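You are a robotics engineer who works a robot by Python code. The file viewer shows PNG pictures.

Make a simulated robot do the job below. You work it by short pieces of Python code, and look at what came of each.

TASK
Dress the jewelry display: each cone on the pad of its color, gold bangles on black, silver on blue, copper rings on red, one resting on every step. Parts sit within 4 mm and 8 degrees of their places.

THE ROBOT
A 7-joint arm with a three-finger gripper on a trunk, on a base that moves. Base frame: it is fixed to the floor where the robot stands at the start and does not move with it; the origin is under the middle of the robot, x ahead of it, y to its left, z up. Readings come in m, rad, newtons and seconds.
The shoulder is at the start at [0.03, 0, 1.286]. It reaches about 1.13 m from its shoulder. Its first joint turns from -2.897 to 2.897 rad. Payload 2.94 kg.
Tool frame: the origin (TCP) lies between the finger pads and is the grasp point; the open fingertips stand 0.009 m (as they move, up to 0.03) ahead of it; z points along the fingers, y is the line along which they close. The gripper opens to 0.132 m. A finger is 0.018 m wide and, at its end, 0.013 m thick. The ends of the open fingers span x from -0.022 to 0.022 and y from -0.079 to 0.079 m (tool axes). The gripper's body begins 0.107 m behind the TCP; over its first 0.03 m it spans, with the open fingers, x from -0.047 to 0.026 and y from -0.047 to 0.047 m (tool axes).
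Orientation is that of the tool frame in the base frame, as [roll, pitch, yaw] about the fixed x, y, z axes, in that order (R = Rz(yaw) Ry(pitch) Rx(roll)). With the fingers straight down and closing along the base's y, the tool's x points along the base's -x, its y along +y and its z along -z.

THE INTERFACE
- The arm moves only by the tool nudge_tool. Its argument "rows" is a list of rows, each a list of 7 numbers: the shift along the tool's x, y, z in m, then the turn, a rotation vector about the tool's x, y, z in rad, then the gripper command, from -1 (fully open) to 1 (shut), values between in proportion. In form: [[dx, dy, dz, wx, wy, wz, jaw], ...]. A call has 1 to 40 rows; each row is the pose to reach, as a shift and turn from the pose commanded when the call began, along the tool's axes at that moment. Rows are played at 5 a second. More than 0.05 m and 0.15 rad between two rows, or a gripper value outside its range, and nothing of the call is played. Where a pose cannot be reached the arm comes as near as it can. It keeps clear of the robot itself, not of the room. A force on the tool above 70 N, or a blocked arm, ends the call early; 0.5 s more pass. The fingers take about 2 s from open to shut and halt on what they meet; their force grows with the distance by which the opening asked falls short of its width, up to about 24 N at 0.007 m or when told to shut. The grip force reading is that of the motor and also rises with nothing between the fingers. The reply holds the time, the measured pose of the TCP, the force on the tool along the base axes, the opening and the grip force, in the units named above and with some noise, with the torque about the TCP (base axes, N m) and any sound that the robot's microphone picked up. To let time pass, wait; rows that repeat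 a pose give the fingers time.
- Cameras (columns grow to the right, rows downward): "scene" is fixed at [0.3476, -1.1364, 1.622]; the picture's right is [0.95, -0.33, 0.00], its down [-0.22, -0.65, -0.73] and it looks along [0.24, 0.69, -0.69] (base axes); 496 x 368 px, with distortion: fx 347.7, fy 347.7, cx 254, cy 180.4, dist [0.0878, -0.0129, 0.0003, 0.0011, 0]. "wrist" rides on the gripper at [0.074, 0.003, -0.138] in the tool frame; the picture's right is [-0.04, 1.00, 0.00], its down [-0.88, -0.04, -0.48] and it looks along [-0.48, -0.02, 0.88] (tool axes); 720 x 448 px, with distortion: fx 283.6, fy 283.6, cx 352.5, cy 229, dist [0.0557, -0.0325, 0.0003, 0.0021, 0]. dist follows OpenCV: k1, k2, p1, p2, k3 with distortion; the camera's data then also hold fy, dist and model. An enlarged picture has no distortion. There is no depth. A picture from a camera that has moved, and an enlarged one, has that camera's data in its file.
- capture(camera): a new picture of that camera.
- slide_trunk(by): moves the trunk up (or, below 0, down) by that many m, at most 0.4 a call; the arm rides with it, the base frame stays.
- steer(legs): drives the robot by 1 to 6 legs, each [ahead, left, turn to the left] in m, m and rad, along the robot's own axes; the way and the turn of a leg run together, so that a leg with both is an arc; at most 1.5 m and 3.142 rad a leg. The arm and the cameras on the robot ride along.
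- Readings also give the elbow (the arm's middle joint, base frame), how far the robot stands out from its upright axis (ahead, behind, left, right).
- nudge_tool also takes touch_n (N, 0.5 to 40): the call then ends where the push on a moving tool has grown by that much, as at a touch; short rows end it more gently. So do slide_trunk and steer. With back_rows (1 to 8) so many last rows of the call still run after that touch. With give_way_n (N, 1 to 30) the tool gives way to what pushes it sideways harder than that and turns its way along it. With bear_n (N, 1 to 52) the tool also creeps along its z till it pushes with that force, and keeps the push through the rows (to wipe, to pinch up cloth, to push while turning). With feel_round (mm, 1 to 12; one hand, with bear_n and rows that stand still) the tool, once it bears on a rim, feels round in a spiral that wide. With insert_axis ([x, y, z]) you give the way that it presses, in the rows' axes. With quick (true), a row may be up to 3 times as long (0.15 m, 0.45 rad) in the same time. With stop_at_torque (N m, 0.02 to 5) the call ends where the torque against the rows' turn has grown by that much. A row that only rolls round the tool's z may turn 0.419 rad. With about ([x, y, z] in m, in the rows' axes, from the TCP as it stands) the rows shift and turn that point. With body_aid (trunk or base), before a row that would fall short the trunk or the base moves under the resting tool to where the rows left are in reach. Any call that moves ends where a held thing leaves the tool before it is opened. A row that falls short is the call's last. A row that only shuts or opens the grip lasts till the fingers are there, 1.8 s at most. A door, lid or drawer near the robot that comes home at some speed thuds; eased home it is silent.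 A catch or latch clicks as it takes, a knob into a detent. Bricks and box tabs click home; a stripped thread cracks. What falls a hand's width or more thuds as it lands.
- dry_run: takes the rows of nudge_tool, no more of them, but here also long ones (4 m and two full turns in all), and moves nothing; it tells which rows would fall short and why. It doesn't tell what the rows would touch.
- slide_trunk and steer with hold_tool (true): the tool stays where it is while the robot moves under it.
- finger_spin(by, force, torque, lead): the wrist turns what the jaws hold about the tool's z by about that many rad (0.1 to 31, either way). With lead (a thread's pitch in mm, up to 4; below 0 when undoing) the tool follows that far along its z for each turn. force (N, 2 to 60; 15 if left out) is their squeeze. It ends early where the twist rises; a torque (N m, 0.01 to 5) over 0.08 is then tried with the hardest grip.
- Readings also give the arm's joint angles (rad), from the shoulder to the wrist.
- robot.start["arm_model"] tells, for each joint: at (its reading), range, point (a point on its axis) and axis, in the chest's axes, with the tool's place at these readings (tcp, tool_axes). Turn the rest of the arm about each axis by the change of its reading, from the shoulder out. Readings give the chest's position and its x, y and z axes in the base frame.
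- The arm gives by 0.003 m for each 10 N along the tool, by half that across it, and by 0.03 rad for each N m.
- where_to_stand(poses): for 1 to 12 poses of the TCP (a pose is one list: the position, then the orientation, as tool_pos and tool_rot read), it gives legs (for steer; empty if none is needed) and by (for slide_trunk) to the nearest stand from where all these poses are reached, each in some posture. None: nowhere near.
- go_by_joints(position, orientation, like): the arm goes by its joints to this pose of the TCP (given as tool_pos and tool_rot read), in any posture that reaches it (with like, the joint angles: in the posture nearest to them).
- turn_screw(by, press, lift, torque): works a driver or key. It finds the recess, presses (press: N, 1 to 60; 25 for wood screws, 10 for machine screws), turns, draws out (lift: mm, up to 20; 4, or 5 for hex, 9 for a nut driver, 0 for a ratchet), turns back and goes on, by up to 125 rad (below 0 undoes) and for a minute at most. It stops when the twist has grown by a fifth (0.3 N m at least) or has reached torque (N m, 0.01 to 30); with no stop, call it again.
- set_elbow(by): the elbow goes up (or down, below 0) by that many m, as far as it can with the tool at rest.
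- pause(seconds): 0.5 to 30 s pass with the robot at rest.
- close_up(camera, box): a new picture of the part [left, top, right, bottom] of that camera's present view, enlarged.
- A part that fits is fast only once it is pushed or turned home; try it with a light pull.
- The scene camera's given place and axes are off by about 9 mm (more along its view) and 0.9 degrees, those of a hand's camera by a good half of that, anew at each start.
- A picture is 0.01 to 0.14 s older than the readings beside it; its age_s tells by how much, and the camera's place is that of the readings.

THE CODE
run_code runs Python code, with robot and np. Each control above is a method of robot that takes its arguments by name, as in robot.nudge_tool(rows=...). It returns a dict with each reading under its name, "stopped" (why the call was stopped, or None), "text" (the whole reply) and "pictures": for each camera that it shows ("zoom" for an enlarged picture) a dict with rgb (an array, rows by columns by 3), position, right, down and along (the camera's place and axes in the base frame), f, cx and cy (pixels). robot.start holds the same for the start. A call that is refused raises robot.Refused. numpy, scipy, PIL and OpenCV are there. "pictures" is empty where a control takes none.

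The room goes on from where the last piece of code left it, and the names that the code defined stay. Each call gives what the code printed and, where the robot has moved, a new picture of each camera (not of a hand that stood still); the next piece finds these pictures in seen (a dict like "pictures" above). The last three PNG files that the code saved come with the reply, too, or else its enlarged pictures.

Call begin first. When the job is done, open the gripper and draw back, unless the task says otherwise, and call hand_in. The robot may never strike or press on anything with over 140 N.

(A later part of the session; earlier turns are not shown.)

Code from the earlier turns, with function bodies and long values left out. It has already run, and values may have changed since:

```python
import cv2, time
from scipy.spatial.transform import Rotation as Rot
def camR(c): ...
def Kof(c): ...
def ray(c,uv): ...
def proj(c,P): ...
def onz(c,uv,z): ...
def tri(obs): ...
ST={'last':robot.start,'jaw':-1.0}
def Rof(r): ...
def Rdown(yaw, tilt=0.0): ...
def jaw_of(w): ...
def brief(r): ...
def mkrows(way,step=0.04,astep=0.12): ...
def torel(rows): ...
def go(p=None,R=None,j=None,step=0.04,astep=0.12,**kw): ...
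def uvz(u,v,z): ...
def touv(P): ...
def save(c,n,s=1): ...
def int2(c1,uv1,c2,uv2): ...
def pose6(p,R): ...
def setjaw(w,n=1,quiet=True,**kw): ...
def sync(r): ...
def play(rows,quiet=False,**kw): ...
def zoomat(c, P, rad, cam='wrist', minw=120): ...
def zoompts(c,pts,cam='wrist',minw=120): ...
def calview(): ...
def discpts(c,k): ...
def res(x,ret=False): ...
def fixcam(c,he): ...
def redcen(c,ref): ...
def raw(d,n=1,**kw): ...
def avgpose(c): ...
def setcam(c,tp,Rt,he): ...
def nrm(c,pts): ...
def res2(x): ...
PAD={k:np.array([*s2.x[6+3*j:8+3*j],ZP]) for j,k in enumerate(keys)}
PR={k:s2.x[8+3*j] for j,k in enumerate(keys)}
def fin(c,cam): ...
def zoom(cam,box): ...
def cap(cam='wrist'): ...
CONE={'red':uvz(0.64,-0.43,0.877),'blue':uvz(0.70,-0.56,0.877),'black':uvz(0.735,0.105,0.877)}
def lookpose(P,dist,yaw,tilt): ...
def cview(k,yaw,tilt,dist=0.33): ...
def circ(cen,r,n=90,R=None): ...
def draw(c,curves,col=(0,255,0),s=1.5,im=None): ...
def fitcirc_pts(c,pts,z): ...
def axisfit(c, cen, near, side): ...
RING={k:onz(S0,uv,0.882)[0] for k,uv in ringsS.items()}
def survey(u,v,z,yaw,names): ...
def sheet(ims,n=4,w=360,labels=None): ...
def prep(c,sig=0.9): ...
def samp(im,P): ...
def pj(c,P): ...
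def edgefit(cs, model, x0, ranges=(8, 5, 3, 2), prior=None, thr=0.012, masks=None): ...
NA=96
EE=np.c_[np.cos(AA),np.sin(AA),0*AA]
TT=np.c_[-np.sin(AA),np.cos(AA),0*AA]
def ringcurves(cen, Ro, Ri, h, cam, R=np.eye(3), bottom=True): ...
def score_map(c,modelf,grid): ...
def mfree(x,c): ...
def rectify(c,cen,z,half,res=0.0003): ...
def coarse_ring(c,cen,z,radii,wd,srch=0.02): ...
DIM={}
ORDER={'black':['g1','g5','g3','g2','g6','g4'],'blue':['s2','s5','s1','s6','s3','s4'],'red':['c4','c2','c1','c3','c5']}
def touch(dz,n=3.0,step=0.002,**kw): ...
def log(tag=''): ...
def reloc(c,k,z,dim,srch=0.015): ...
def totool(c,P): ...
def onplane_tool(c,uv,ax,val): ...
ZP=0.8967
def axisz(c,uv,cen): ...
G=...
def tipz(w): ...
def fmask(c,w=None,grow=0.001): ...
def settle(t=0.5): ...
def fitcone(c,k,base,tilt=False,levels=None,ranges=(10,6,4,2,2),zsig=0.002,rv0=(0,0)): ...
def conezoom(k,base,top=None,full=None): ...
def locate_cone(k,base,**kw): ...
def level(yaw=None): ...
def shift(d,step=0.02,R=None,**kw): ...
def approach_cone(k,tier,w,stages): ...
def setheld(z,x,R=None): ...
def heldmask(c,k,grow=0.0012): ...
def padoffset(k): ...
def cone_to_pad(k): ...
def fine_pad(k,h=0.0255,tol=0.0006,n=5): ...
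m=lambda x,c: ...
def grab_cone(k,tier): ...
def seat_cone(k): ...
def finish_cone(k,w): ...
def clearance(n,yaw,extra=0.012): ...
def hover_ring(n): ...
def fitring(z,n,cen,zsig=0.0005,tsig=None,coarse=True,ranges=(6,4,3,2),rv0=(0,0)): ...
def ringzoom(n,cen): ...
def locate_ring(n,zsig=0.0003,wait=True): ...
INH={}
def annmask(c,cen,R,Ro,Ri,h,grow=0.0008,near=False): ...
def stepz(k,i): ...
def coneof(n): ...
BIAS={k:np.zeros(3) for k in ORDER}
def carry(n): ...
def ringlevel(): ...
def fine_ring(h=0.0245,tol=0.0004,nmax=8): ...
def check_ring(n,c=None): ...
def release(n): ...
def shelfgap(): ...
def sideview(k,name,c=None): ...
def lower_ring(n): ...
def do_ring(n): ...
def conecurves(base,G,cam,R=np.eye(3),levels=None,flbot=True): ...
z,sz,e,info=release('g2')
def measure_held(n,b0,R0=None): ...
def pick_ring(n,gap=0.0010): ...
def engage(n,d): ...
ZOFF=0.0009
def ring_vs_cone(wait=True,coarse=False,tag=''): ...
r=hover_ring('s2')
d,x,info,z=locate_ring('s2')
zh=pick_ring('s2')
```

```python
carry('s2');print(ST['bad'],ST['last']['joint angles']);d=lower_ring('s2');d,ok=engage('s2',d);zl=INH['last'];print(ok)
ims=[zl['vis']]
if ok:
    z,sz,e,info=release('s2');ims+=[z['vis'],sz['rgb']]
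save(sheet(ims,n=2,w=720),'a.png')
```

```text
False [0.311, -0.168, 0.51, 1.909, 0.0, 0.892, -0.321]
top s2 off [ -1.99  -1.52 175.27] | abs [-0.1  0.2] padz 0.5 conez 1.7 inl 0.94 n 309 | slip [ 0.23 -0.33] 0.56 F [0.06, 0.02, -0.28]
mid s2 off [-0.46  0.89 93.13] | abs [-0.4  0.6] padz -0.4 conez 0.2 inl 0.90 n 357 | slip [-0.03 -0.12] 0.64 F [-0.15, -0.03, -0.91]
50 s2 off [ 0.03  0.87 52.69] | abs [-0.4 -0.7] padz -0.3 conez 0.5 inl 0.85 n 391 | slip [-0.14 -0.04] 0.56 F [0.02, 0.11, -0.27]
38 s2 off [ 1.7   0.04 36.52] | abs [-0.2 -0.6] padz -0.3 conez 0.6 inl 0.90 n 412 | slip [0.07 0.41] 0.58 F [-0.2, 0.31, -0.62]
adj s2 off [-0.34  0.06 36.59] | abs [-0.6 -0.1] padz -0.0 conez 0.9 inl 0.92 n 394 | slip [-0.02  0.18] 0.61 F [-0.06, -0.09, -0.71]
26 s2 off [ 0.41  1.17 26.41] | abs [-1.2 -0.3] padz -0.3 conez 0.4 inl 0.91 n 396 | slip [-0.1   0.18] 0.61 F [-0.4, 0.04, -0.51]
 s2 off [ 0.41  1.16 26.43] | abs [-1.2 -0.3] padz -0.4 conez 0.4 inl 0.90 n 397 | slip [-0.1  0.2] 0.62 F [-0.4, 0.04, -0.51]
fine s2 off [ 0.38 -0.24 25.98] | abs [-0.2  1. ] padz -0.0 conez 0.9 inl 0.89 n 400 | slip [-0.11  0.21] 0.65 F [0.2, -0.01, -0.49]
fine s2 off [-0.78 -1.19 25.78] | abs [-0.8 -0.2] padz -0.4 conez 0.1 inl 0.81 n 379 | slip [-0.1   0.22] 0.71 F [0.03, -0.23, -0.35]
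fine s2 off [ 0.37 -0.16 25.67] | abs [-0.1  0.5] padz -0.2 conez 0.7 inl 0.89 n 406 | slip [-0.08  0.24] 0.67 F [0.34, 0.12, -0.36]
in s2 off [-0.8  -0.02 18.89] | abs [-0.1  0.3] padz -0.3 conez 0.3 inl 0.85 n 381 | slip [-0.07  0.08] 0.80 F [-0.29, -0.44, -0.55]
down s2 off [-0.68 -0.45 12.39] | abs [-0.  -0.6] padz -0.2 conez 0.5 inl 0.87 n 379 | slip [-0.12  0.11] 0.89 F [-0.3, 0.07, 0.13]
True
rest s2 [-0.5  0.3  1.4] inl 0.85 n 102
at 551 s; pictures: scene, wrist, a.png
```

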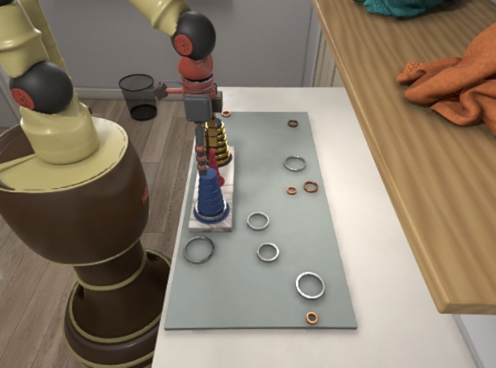

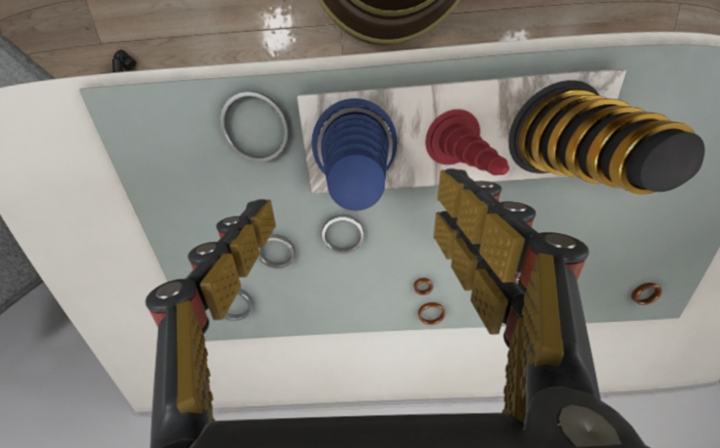

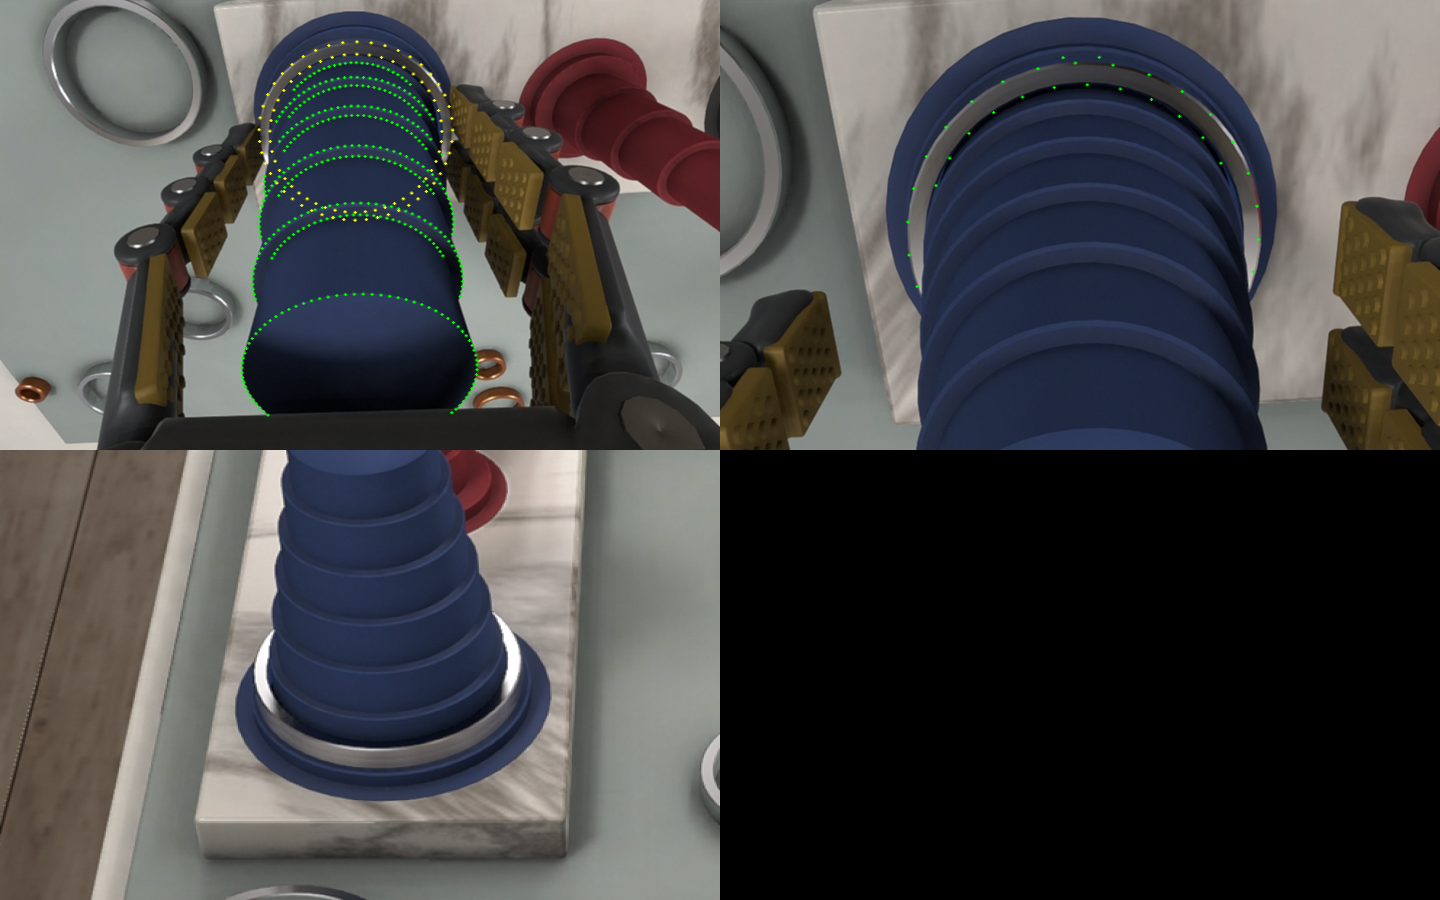

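```python
s0=cap('scene');z=zoompts(s0,[ST['p']+[0,0,0.24],ST['p']+[0,0,0.06]],'scene');z['tp']=ST['p'];z['tR']=ST['R']
pts=[ST['p']+ST['R']@np.array([x,0,zz]) for x in (-0.1,-0.08,-0.06,0.0,0.09) for zz in np.arange(-0.22,-0.09,0.02)]
save(draw(z,[np.array(pts)],s=2),'a.png')
```

```text
at 551 s; pictures: a.png
```

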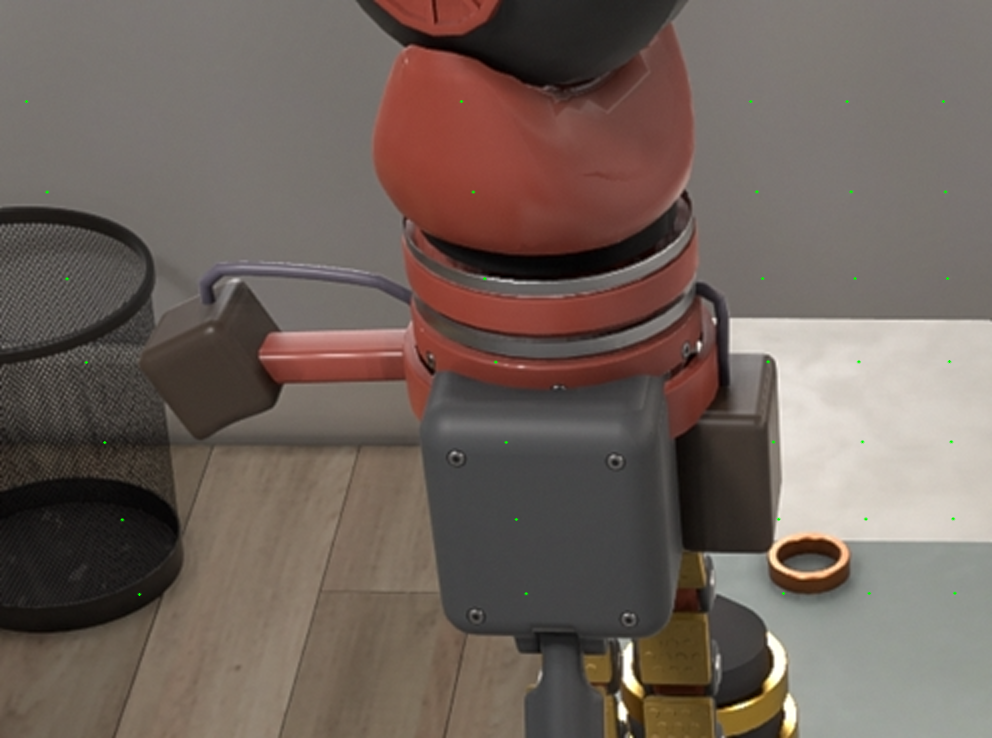

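```python
save(sheet(do_ring('s5'),n=2,w=720),'a.png')
```

```text
shelf gap 0.304 [0.586, 0.096, 0.679, 1.82, 0.007, 0.546, -2.162]
s5 ring-tcp [ -2.3   4.1 -65.2] zfit 0.873 eb -0.27 inl 0.71 med 0.51
s5 ring-tcp [  0.9  -0.9 -43.5] zfit 0.8717 eb 0.07 inl 0.81 med 0.26
s5 ring-tcp [  0.7  -2.6 -28.4] zfit 0.8717 eb 0.07 inl 0.83 med 0.26
s5 ring-tcp [ -0.1  -1.3 -28.4] zfit 0.8729 eb -0.34 inl 0.76 med 0.5
s5 ring-tcp [ -0.1  -0.5 -27.6] zfit 0.8729 eb -0.36 inl 0.76 med 0.47
grip w 0.0787 D 0.0796 ff 23.2 F [0.04, 0.27, 1.95]
gripped [ 0.45  0.4  28.51] zfit 0.8719 0.75
held [ 0.88  0.44 27.67] eb 0.06 tilt [-0.0006 -0.0072] inl 0.94 w 0.0787 23.4
top s5 off [  0.01  -0.42 149.77] | abs [-0.2 -0.2] padz 0.1 conez 1.3 inl 0.95 n 256 | slip [-0.06 -0.01] 0.76 F [-0.59, 0.02, -0.44]
mid s5 off [-0.98  0.96 94.88] | abs [-0.4 -0.4] padz -0.1 conez 0.8 inl 0.92 n 275 | slip [-0.18  0.02] 0.85 F [0.46, 0.22, -0.46]
50 s5 off [ 1.13  0.07 51.02] | abs [-0.5  1. ] padz 0.1 conez 0.9 inl 0.91 n 336 | slip [-0.23  0.43] 0.54 F [0.21, 0.11, -0.66]
38 s5 off [-0.18 -1.59 38.12] | abs [-0.4  0.2] padz -1.0 conez -0.2 inl 0.80 n 335 | slip [-0.21  0.47] 0.58 F [0.03, 0.2, -0.54]
adj s5 off [-0.03  0.35 38.08] | abs [ 0.8 -0.1] padz -0.0 conez 0.8 inl 0.92 n 338 | slip [-0.23  0.38] 0.56 F [0.41, 0.0, -0.32]
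26 s5 off [-0.26 -0.5  26.61] | abs [-0.6  0.9] padz 0.2 conez 1.2 inl 0.91 n 337 | slip [-0.25  0.41] 0.65 F [-0.06, 0.38, -0.56]
 s5 off [-0.26 -0.5  26.61] | abs [-0.6  0.9] padz 0.2 conez 1.2 inl 0.91 n 338 | slip [-0.22  0.43] 0.63 F [-0.06, 0.38, -0.56]
fine s5 off [-0.3   0.91 25.98] | abs [0.6 0.9] padz 0.2 conez 1.3 inl 0.91 n 340 | slip [-0.3   0.32] 0.60 F [-0.13, 0.22, -0.48]
fine s5 off [-1.22 -0.04 26.32] | abs [0.2 0.1] padz 0.4 conez 1.4 inl 0.91 n 331 | slip [-0.25  0.28] 0.65 F [-0.25, -0.21, -0.21]
fine s5 off [ 0.4  -0.06 25.18] | abs [-0.8 -0.6] padz -0.1 conez 0.5 inl 0.91 n 358 | slip [-0.28  0.39] 0.63 F [0.08, -0.1, -0.53]
in s5 off [ 0.38 -0.03 18.33] | abs [-0.9 -0.2] padz -0.1 conez 0.7 inl 0.91 n 329 | slip [-0.41  0.1 ] 0.58 F [-0.06, -0.33, -0.65]
down s5 off [ 0.81 -0.15  2.3 ] | abs [-0.2  0.1] padz 0.2 conez 1.1 inl 0.89 n 347 | slip [-0.32 -0.09] 0.66 F [0.53, -0.24, -0.54]
rest s5 [-1.   0.2 -0.1] inl 0.72 n 106
at 593 s; pictures: scene, wrist, a.png
```

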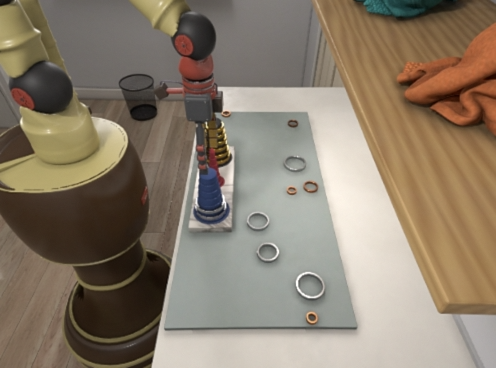

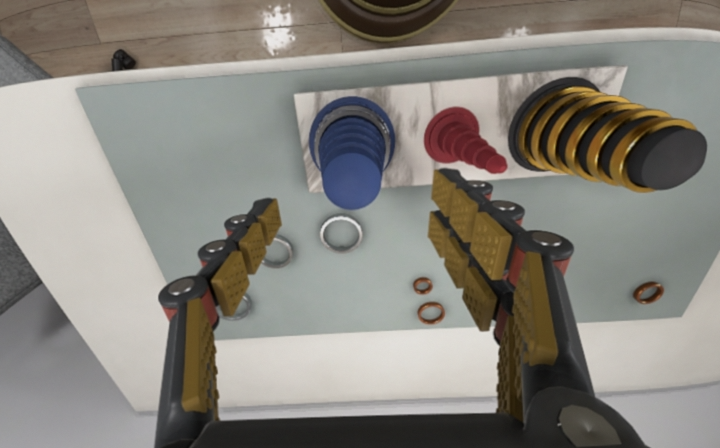

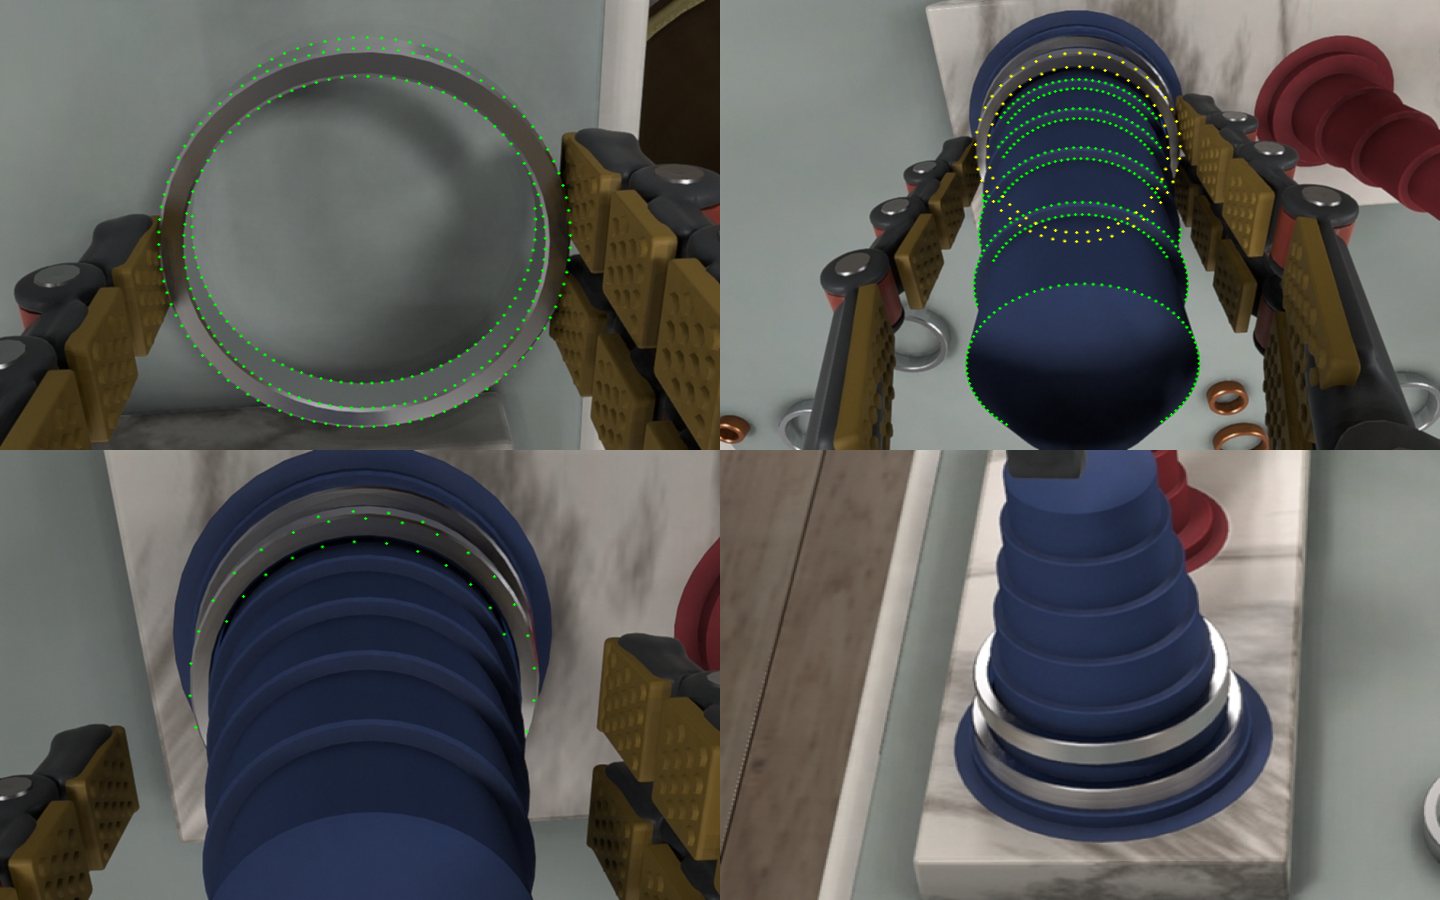

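```python
save(sheet(do_ring('s1'),n=2,w=720),'a.png')
```

```text
shelf gap 0.115 [-0.145, 0.525, 0.478, 1.304, 0.009, 0.826, 0.143]
s1 ring-tcp [ -1.8   1.2 -71.9] zfit 0.8728 eb -0.28 inl 0.67 med 0.6
s1 ring-tcp [  1.    0.5 -41.1] zfit 0.8735 eb -0.27 inl 0.73 med 0.69
s1 ring-tcp [ -0.3  -0.7 -30. ] zfit 0.8731 eb 0.09 inl 0.86 med 0.24
s1 ring-tcp [  0.6   0.8 -28.7] zfit 0.8731 eb -0.27 inl 0.71 med 0.52
s1 ring-tcp [  0.2  -0.2 -28.8] zfit 0.8724 eb -0.22 inl 0.74 med 0.49
grip w 0.0723 D 0.0735 ff 20.0 F [-0.27, 0.12, 0.62]
gripped [-0.11  0.69 28.42] zfit 0.8731 0.7
held [-0.43  0.51 29.26] eb -0.14 tilt [-0.0054 -0.012 ] inl 0.86 w 0.0723 19.8
top s1 off [  1.04   0.27 125.83] | abs [-0.5 -0.4] padz -0.5 conez 0.8 inl 0.96 n 204 | slip [ 0.14 -0.05] 0.70 F [0.4, -0.15, -0.41]
mid s1 off [ 0.78  2.   95.37] | abs [-0.9 -0.1] padz -0.1 conez 0.8 inl 0.95 n 210 | slip [ 0.21 -0.05] 0.79 F [-0.05, -0.15, -0.77]
50 s1 off [-0.14 -0.28 49.94] | abs [-0.1 -0.1] padz 0.6 conez 1.6 inl 0.88 n 243 | slip [ 0.19 -0.01] 0.77 F [0.08, -0.24, -0.29]
38 s1 off [-0.2  -0.3  37.19] | abs [-0.7 -0.6] padz -0.1 conez 0.9 inl 0.93 n 267 | slip [0.16 0.22] 0.53 F [0.0, 0.22, 0.17]
26 s1 off [ 0.12  0.04 26.65] | abs [ 0.2 -0.3] padz -0.2 conez 0.7 inl 0.92 n 280 | slip [0.16 0.47] 0.61 F [-0.3, -0.32, -0.58]
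 s1 off [ 0.12  0.04 26.67] | abs [ 0.2 -0.3] padz -0.3 conez 0.6 inl 0.93 n 280 | slip [0.16 0.47] 0.61 F [-0.3, -0.32, -0.58]
in s1 off [-0.29 -0.61 17.31] | abs [-1.   0.1] padz -0.1 conez 0.8 inl 0.92 n 275 | slip [0.54 0.52] 0.81 F [0.07, -0.09, -0.77]
down s1 off [-0.41  0.42  1.91] | abs [-0.8 -0.1] padz 0.0 conez 1.0 inl 0.94 n 286 | slip [-0.31 -0.03] 0.44 F [-0.05, -0.07, -0.32]
rest s1 [-0.6 -0.2  0.4] inl 0.68 n 116
at 630 s; pictures: scene, wrist, a.png
```

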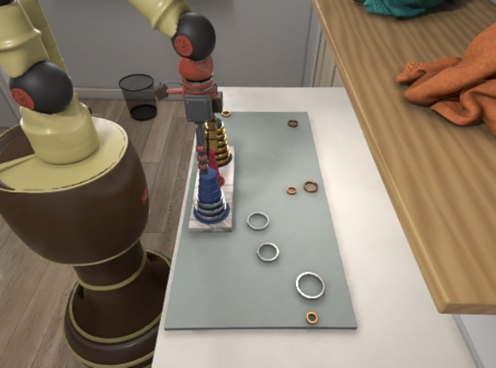

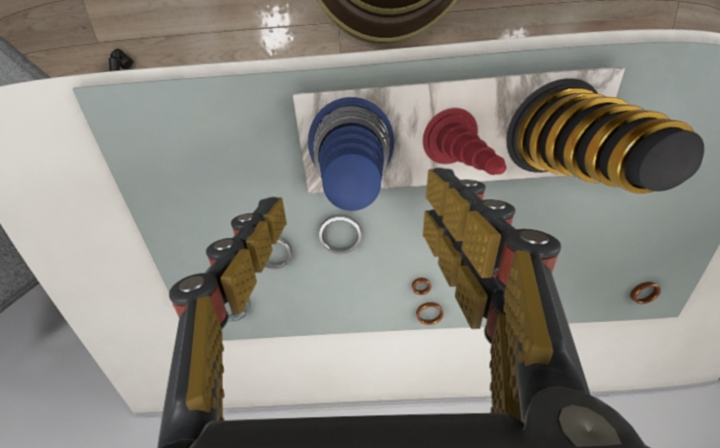

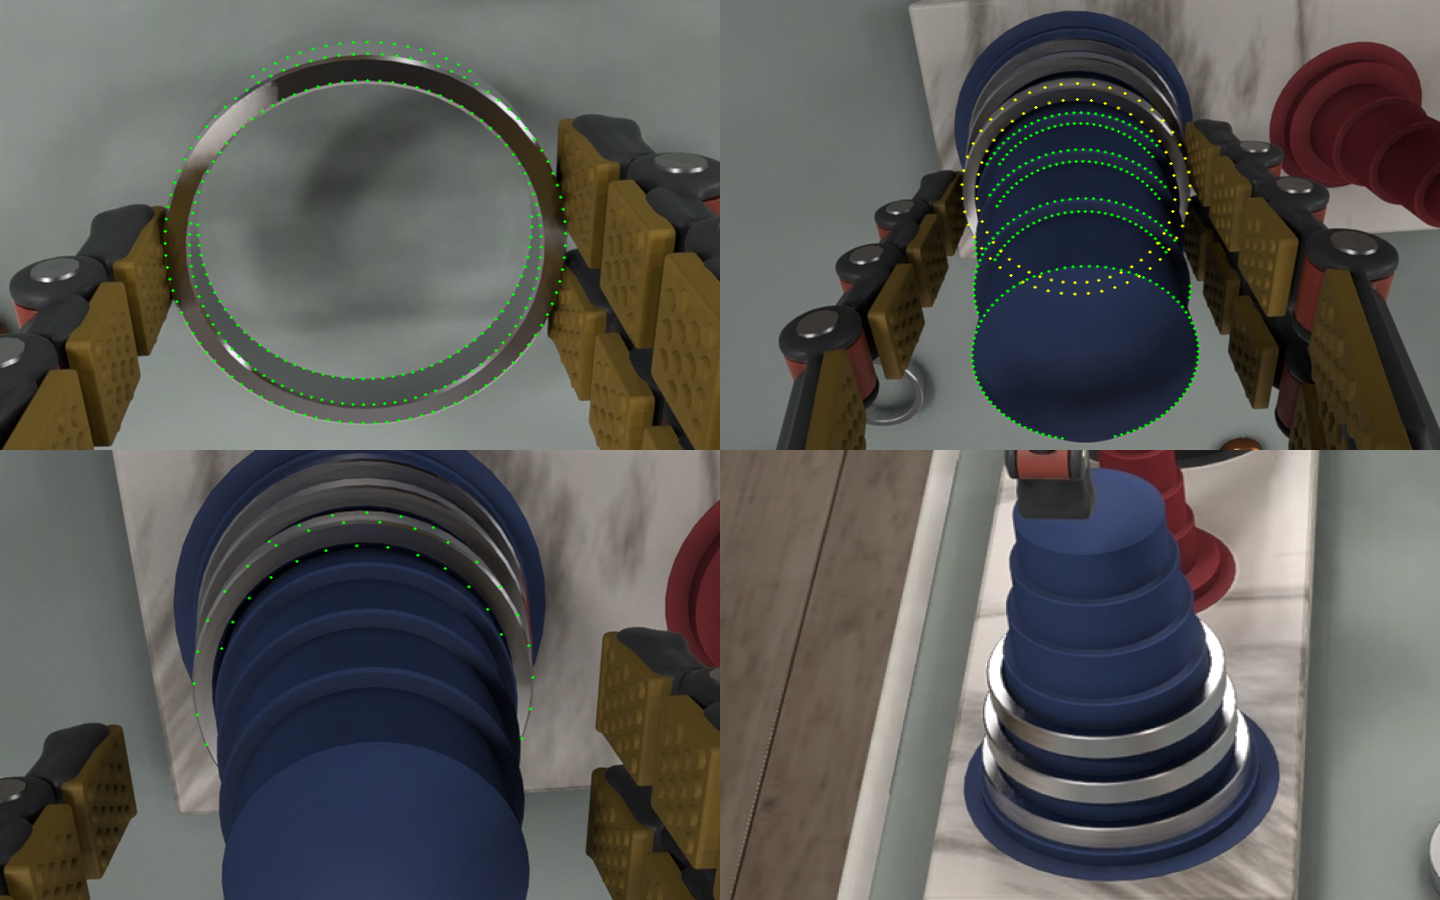

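```python
save(sheet(do_ring('s6'),n=2,w=720),'a.png')
```

```text
shelf gap 0.122 [0.49, 0.747, 0.365, 1.045, -0.003, 0.979, -1.007]
s6 ring-tcp [  1.5   6.6 -73.3] zfit 0.8725 eb -0.13 inl 0.81 med 0.36
s6 ring-tcp [  0.8   0.6 -42.6] zfit 0.8713 eb -0.2 inl 0.67 med 0.54
s6 ring-tcp [  0.6  -3.3 -28.9] zfit 0.8717 eb -0.11 inl 0.7 med 0.39
s6 ring-tcp [  0.5  -0.3 -28.9] zfit 0.8717 eb -0.11 inl 0.69 med 0.38
grip w 0.0663 D 0.0675 ff 23.1 F [0.3, -0.18, 0.35]
gripped [-0.09  0.49 29.06] zfit 0.8726 0.69
held [-0.1   0.51 29.07] eb -0.15 tilt [-0.0001 -0.0002] inl 0.76 w 0.0663 23.2
top s6 off [ -0.22  -1.17 105.43] | abs [-1.3 -0.1] padz -0.4 conez 0.7 inl 0.99 n 168 | slip [-0.15 -0.02] 0.68 F [0.09, 0.24, -0.38]
50 s6 off [-0.1   0.38 49.09] | abs [-0.4  0.4] padz 0.3 conez 1.7 inl 0.79 n 159 | slip [-0.31  0.1 ] 0.55 F [-0.02, 0.15, -0.12]
38 s6 off [-0.93  0.23 36.46] | abs [-0.7  1.1] padz -0.7 conez 0.2 inl 0.82 n 183 | slip [0.35 0.13] 0.54 F [0.32, 0.05, -0.41]
26 s6 off [ 1.1  -0.1  27.63] | abs [-0.3  0.1] padz 0.2 conez 1.3 inl 0.94 n 202 | slip [-0.35  0.03] 0.68 F [-0.13, -0.32, -0.25]
 s6 off [ 1.08 -0.1  27.59] | abs [-0.3  0. ] padz 0.3 conez 1.3 inl 0.92 n 202 | slip [-0.34  0.04] 0.70 F [-0.13, -0.32, -0.25]
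fine s6 off [ 0.98 -0.23 26.45] | abs [-0.7  0.4] padz 0.3 conez 1.3 inl 0.95 n 205 | slip [-0.35  0.02] 0.67 F [0.18, 0.12, -0.33]
fine s6 off [-0.82 -0.27 25.18] | abs [-0.3  0.1] padz -0.5 conez 0.4 inl 0.86 n 176 | slip [0.43 0.07] 0.53 F [0.57, -0.01, -0.66]
fine s6 off [-0.93 -0.3  25.7 ] | abs [-0.3  0.1] padz -0.6 conez 0.4 inl 0.89 n 175 | slip [0.42 0.08] 0.52 F [-0.26, -0.12, -0.4]
fine s6 off [ 0.28  0.69 26.24] | abs [-0.4  0.1] padz 0.5 conez 1.5 inl 0.93 n 190 | slip [0.43 0.07] 0.57 F [0.16, -0.05, -0.39]
fine s6 off [ 0.24  0.7  26.23] | abs [-0.4  0.1] padz 0.4 conez 1.6 inl 0.91 n 190 | slip [0.43 0.07] 0.60 F [0.02, -0.2, -0.27]
fine s6 off [-0.78 -0.42 25.72] | abs [-0.1 -0.4] padz 0.5 conez 1.7 inl 0.90 n 177 | slip [0.43 0.03] 0.54 F [0.14, 0.37, -0.4]
fine s6 off [-0.27 -0.44 25.45] | abs [-0.7  0.2] padz -0.6 conez 0.4 inl 0.86 n 182 | slip [0.42 0.09] 0.49 F [0.28, 0.02, 0.01]
in s6 off [ 0.29 -0.38 18.13] | abs [0.2 0. ] padz 0.3 conez 1.4 inl 0.92 n 199 | slip [0.45 0.04] 0.70 F [2.04, -1.05, -0.08]
down s6 off [-0.41 -0.15  1.19] | abs [-0.1 -0.1] padz -0.3 conez 0.7 inl 0.93 n 224 | slip [ 0.44 -0.  ] 0.79 F [0.21, 0.43, -0.27]
rest s6 [-0. -0.  1.] inl 0.74 n 109
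at 670 s; pictures: scene, wrist, a.png
```

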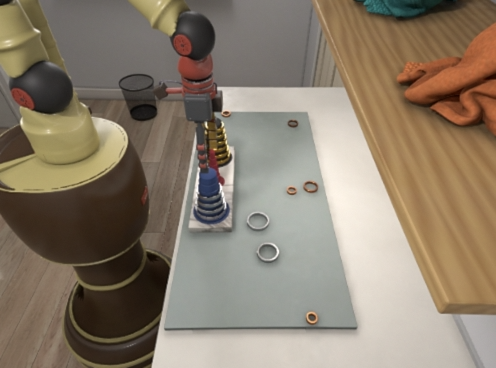

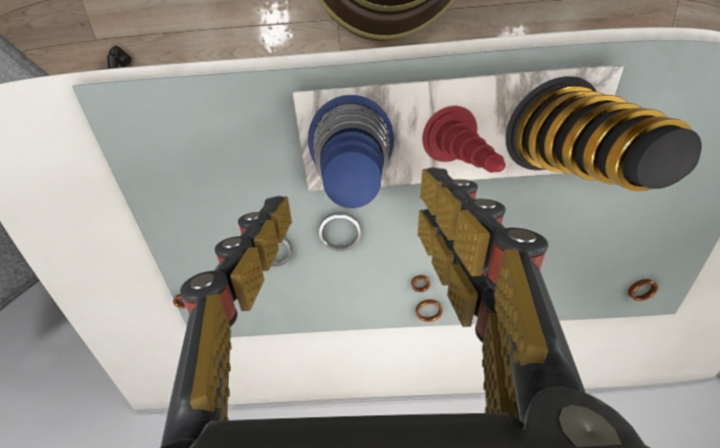

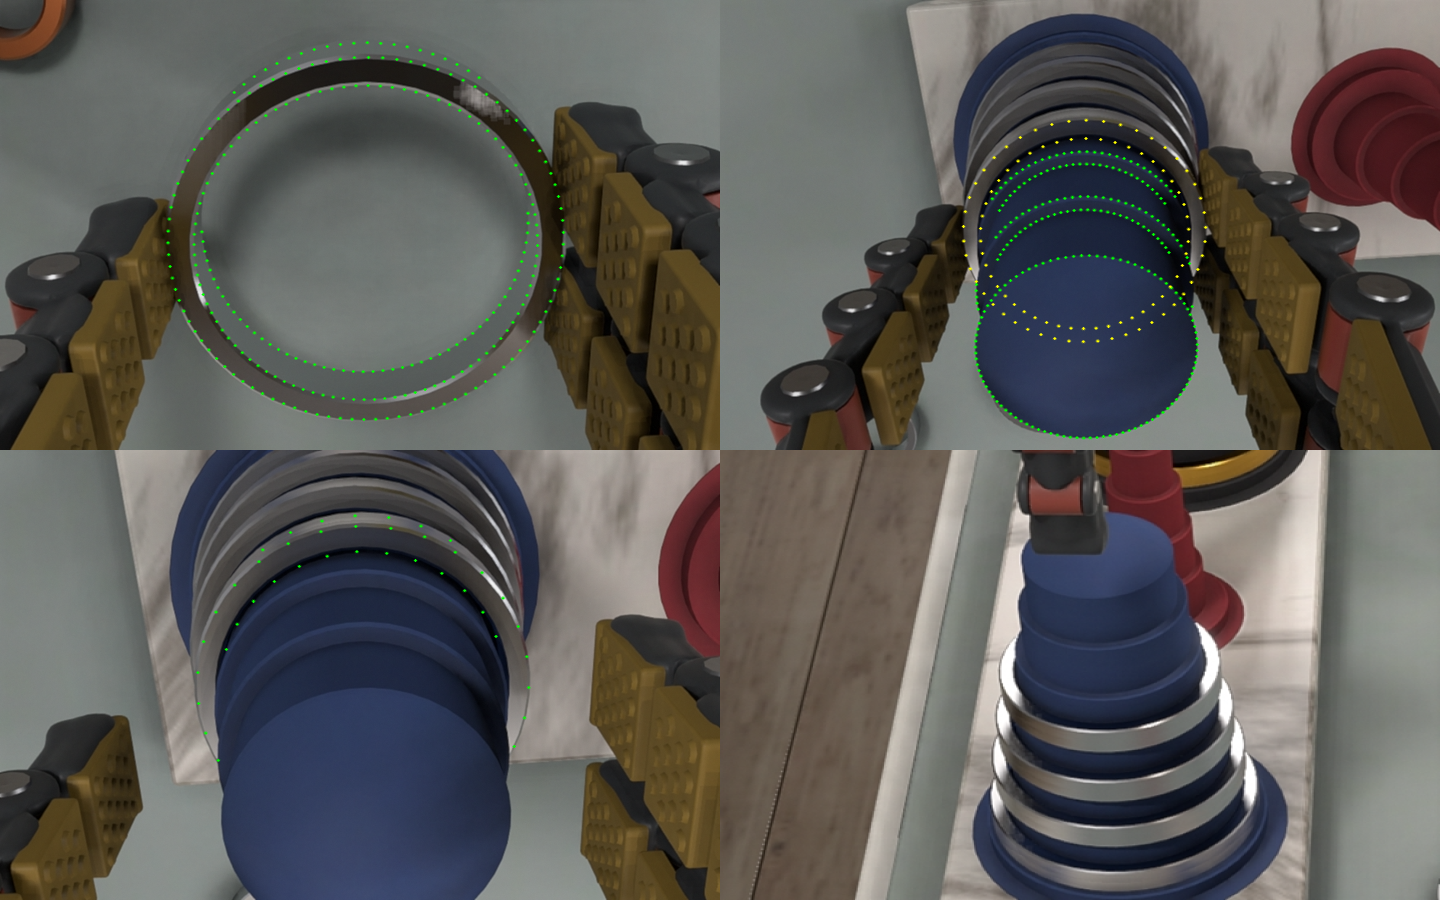

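```python
save(sheet(do_ring('s3'),n=2,w=720),'a.png')
```

```text
shelf gap 0.186 [0.283, 0.279, 0.599, 1.59, -0.003, 0.675, -1.845]
s3 ring-tcp [  2.6   2.2 -70.7] zfit 0.873 eb 0.07 inl 0.8 med 0.24
s3 ring-tcp [ -1.6   0.3 -39.6] zfit 0.8746 eb -0.25 inl 0.75 med 0.5
s3 ring-tcp [ -0.2   0.9 -32.3] zfit 0.873 eb -0.33 inl 0.64 med 0.54
s3 ring-tcp [ -1.3   0.1 -29.4] zfit 0.8737 eb -0.23 inl 0.68 med 0.46
s3 ring-tcp [  0.9   0.3 -29.6] zfit 0.874 eb -0.27 inl 0.54 med 0.86
s3 ring-tcp [  0.9   0.3 -29.7] zfit 0.8739 eb -0.28 inl 0.59 med 0.83
s3 ring-tcp [ -0.3  -0.2 -30.4] zfit 0.8735 eb -0.33 inl 0.61 med 0.59
grip w 0.0605 D 0.0614 ff 20.0 F [-0.66, -0.03, 1.48]
gripped [ 0.29  0.4  29.65] zfit 0.8736 0.63
held [-0.14  0.53 30.46] eb -0.02 tilt [0.0025 0.0018] inl 0.92 w 0.0605 19.3
top s3 off [ 1.86  1.64 82.83] | abs [-1.1  1. ] padz 0.4 conez 1.5 inl 0.98 n 107 | slip [ 0.02 -0.05] 0.91 F [-0.47, 0.39, -0.27]
50 s3 off [-1.82 -0.06 50.03] | abs [-0.8 -0.1] padz -0.3 conez 0.5 inl 0.98 n 86 | slip [-0.06 -0.06] 0.90 F [0.22, -0.17, -0.25]
adj s3 off [-0.36 -0.38 50.47] | abs [-1.1  0.4] padz -0.1 conez 0.7 inl 0.96 n 82 | slip [-0.06 -0.05] 0.90 F [-0.29, -0.15, -0.37]
38 s3 off [-0.47 -0.79 36.81] | abs [0.1 0.1] padz 0.2 conez 1.4 inl 0.82 n 103 | slip [-0.1  -0.02] 0.79 F [0.1, -0.02, 0.01]
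26 s3 off [ 0.57  0.07 27.16] | abs [-0.   1.2] padz -0.1 conez 1.3 inl 0.80 n 113 | slip [-0.07  0.13] 0.70 F [0.0, -0.51, -0.16]
 s3 off [ 0.57  0.07 27.15] | abs [-0.   1.2] padz -0.1 conez 1.3 inl 0.80 n 114 | slip [-0.06  0.1 ] 0.69 F [0.0, -0.51, -0.16]
fine s3 off [ 0.55  1.01 26.85] | abs [0.4 0.1] padz 0.3 conez 1.6 inl 0.80 n 111 | slip [-0.06  0.05] 0.65 F [-0.05, 0.41, -0.33]
fine s3 off [-0.62 -0.08 25.17] | abs [-0.4  0.1] padz -0.1 conez 1.3 inl 0.86 n 106 | slip [-0.04  0.06] 0.67 F [0.1, 0.17, -0.66]
fine s3 off [ 0.07 -0.16 25.41] | abs [-0.3  0.4] padz -0.3 conez 0.9 inl 0.89 n 110 | slip [-0.08  0.19] 0.67 F [0.06, -0.38, -0.07]
in s3 off [-0.27 -0.36 18.25] | abs [-0.6  0.2] padz -0.2 conez 1.0 inl 0.87 n 118 | slip [0.19 0.47] 0.62 F [0.09, -0.25, -0.18]
down s3 off [ 0.6  -0.71  1.79] | abs [-0.5  0.4] padz -0.2 conez 1.0 inl 0.94 n 156 | slip [0.18 0.46] 0.82 F [-0.07, -0.52, -0.42]
rest s3 [-1.2  1.1  2.1] inl 0.71 n 123
at 708 s; pictures: scene, wrist, a.png
```

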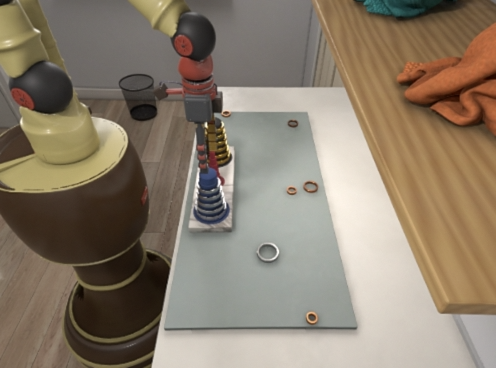

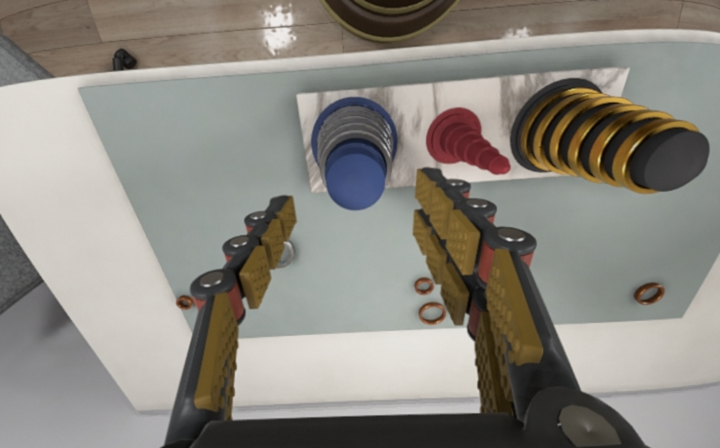

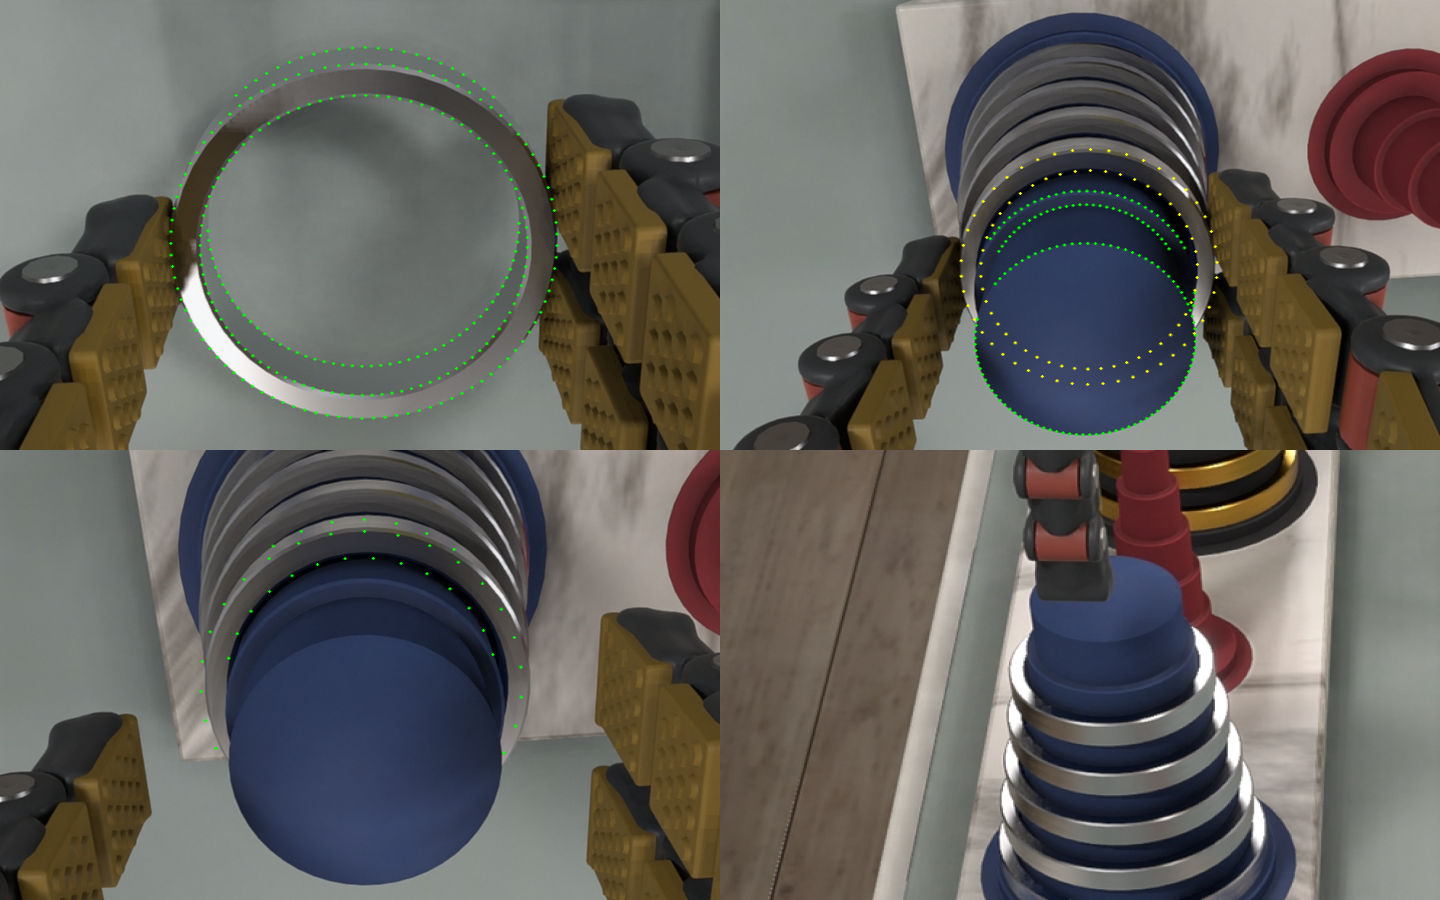

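```python
save(sheet(do_ring('s4'),n=2,w=720),'a.png')
```

```text
shelf gap 0.171 [0.429, 0.412, 0.543, 1.431, 0.005, 0.754, -0.433]
s4 ring-tcp [  1.3  -0.4 -68.4] zfit 0.8732 eb -0.48 inl 0.78 med 0.22
s4 ring-tcp [  0.2   0.1 -42.5] zfit 0.8738 eb -0.47 inl 0.73 med 0.32
s4 ring-tcp [  0.8   0.2 -32.3] zfit 0.873 eb -0.23 inl 0.61 med 0.68
s4 ring-tcp [ -0.2   0.2 -30.3] zfit 0.874 eb -0.23 inl 0.65 med 0.65
grip w 0.0541 D 0.0553 ff 19.8 F [0.07, 0.21, 0.23]
gripped [ 0.34  0.36 30.83] zfit 0.8739 0.6
held [ 0.48  0.03 31.09] eb -0.1 tilt [-0.0003 -0.0073] inl 0.85 w 0.0541 19.7
top s4 off [ 3.79 -1.36 60.5 ] | abs [0.  0.4] padz -0.3 conez 1.1 inl 1.00 n 48 | slip [ 0.19 -0.01] 0.95 F [-0.27, -0.35, -0.35]
50 s4 off [ 0.56 -0.08 49.67] | abs [-0.2  0.1] padz -0.5 conez 0.5 inl 1.00 n 48 | slip [ 0.16 -0.01] 0.89 F [0.0, 0.0, -0.24]
38 s4 off [-1.91  0.36 37.81] | abs [-0.5 -0.1] padz -0.2 conez 0.4 inl 1.00 n 47 | slip [ 0.14 -0.03] 0.79 F [0.13, -0.1, -0.48]
adj s4 off [-1.97  0.36 37.75] | abs [-0.6 -0.2] padz -0.3 conez 0.4 inl 1.00 n 47 | slip [ 0.13 -0.02] 0.80 F [0.59, 0.0, 0.16]
adj s4 off [ 0.66  0.42 38.54] | abs [0.3 0.8] padz 0.4 conez 1.3 inl 1.00 n 51 | slip [0.17 0.  ] 0.82 F [-0.14, 0.27, -0.18]
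26 s4 off [ 0.95  0.88 26.95] | abs [-1.   0.3] padz 0.2 conez 1.2 inl 1.00 n 46 | slip [0.02 0.  ] 0.92 F [-0.53, 0.05, -0.19]
 s4 off [ 0.96  0.88 26.96] | abs [-1.   0.3] padz 0.2 conez 1.2 inl 1.00 n 46 | slip [0.03 0.  ] 0.90 F [-0.53, 0.05, -0.19]
fine s4 off [-0.38 -0.39 25.83] | abs [-0.8  0.2] padz 0.1 conez 0.8 inl 1.00 n 50 | slip [ 0.01 -0.01] 0.88 F [0.17, 0.52, -0.15]
fine s4 off [-0.52 -0.48 26.32] | abs [-0.8  0.2] padz 0.1 conez 0.9 inl 1.00 n 50 | slip [ 0.   -0.01] 0.88 F [-0.5, -0.01, -0.11]
fine s4 off [ 0.09  0.49 25.73] | abs [-0.4 -0.7] padz -0.7 conez -0.1 inl 1.00 n 50 | slip [0.   0.01] 0.88 F [-0.25, 0.01, -0.32]
fine s4 off [ 0.08  0.49 25.78] | abs [-0.4 -0.7] padz -0.8 conez -0.1 inl 1.00 n 50 | slip [0.01 0.01] 0.88 F [0.04, -0.39, -0.24]
Traceback (most recent call last):
  File "code49", line 37, in engage
    d,z=ring_vs_cone(tag='in')
        ~~~~~~~~~~~~^^^^^^^^^^
  File "code50", line 23, in ring_vs_cone
    x1=g[int(np.nan_to_num(score_map(z,mm,g)).argmax())]
                           ~~~~~~~~~^^^^^^^^
  File "code18", line 51, in score_map
    a=samp(gx,q[None])[0]*-t[:,1:2]+samp(gy,q[None])[0]*t[:,0:1]
      ~~~~^^^^^^^^^^^^
  File "code18", line 9, in samp
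    return cv2.remap(im,P[...,0].astype(np.float32),P[...,1].astype(np.float32),cv2.INTER_LINEAR,borderMode=cv2.BORDER_REPLICATE)
           ~~~~~~~~~^^^^^^^^^^^^^^^^^^^^^^^^^^^^^^^^^^^^^^^^^^^^^^^^^^^^^^^^^^^^^^^^^^^^^^^^^^^^^^^^^^^^^^^^^^^^^^^^^^^^^^^^^^^^^
cv2.error: OpenCV(4.12.0) /io/opencv/modules/imgproc/src/imgwarp.cpp:1703: error: (-215:Assertion failed) !_map1.empty() in function 'remap'
at 739 s; pictures: scene, wrist, 1494_zoom.png, 1498_zoom.png, 1502_zoom.png
```

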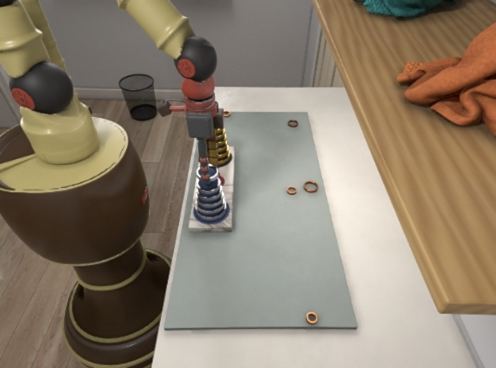

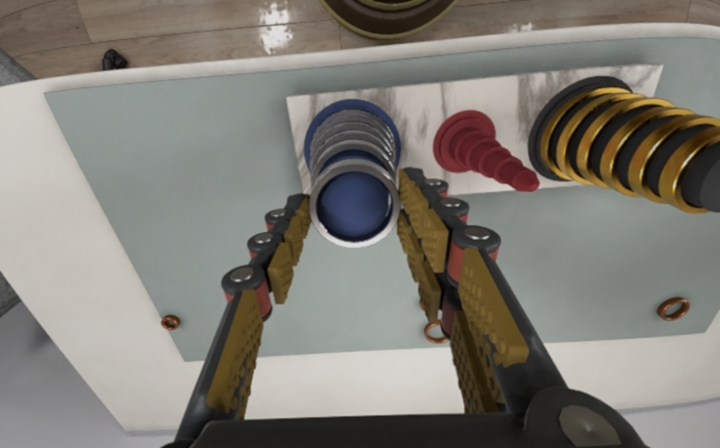

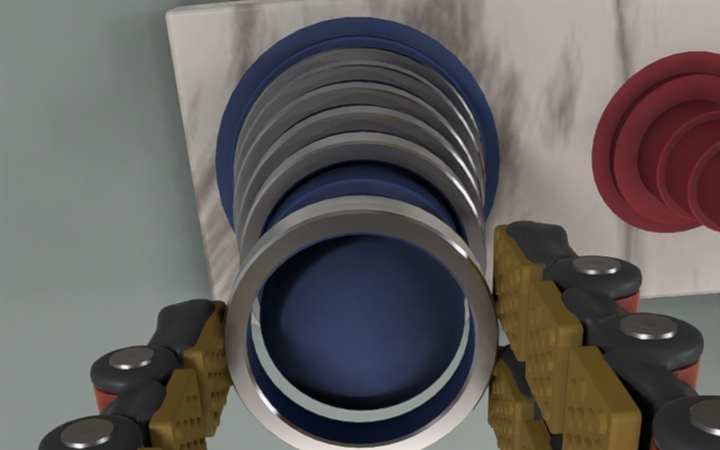

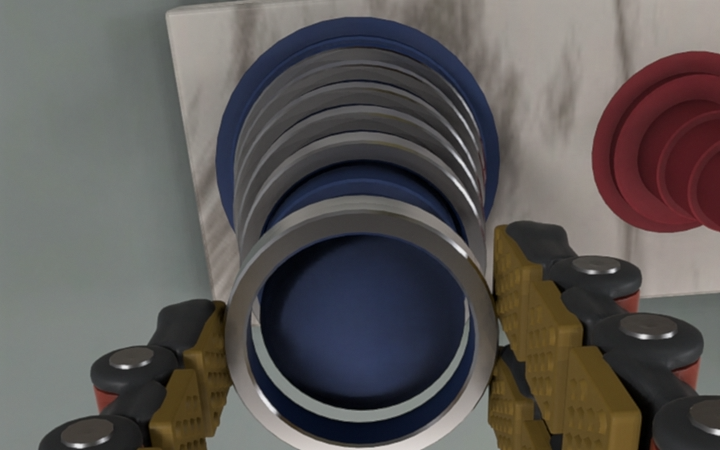

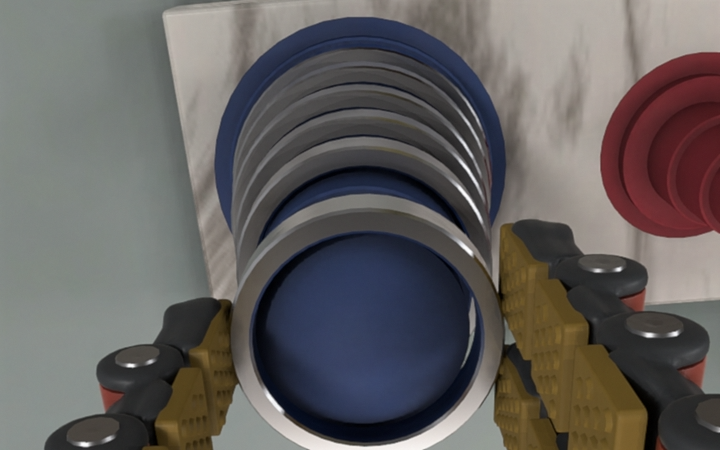

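```python
def kin_height():
    k,i=coneof(INH['n']);return (ST['p']+ST['R']@INH['b'])[2]-(ZP+ZOFF+stepz(k,i))
print(kin_height(),ST['last']['mean force'])
r=touch(-(kin_height()-0.0012),3.5,step=0.002);brief(r);settle();print(kin_height(),ST['last']['mean force'])
if kin_height()<0.0035:
    z,sz,e,info=release('s4');save(sheet([z['vis'],sz['rgb']],n=2,w=720),'a.png')
```

```text
0.0176615595030023 [-0.17, 0.07, -0.15]
t 741.3 pos [0.4383, -0.493, 1.0455] rot [-3.14, 0.002, 2.807] F [0.0, -0.9, 0.3] T [0.01, 0.04, 0.0] w 0.0541 ff 19.1 stop None
0.00046155950300241777 [-0.09, -0.78, -0.45]
rest s4 [-0.8  0.9  2.2] inl 0.75 n 138
at 746 s; pictures: scene, wrist, a.png
```

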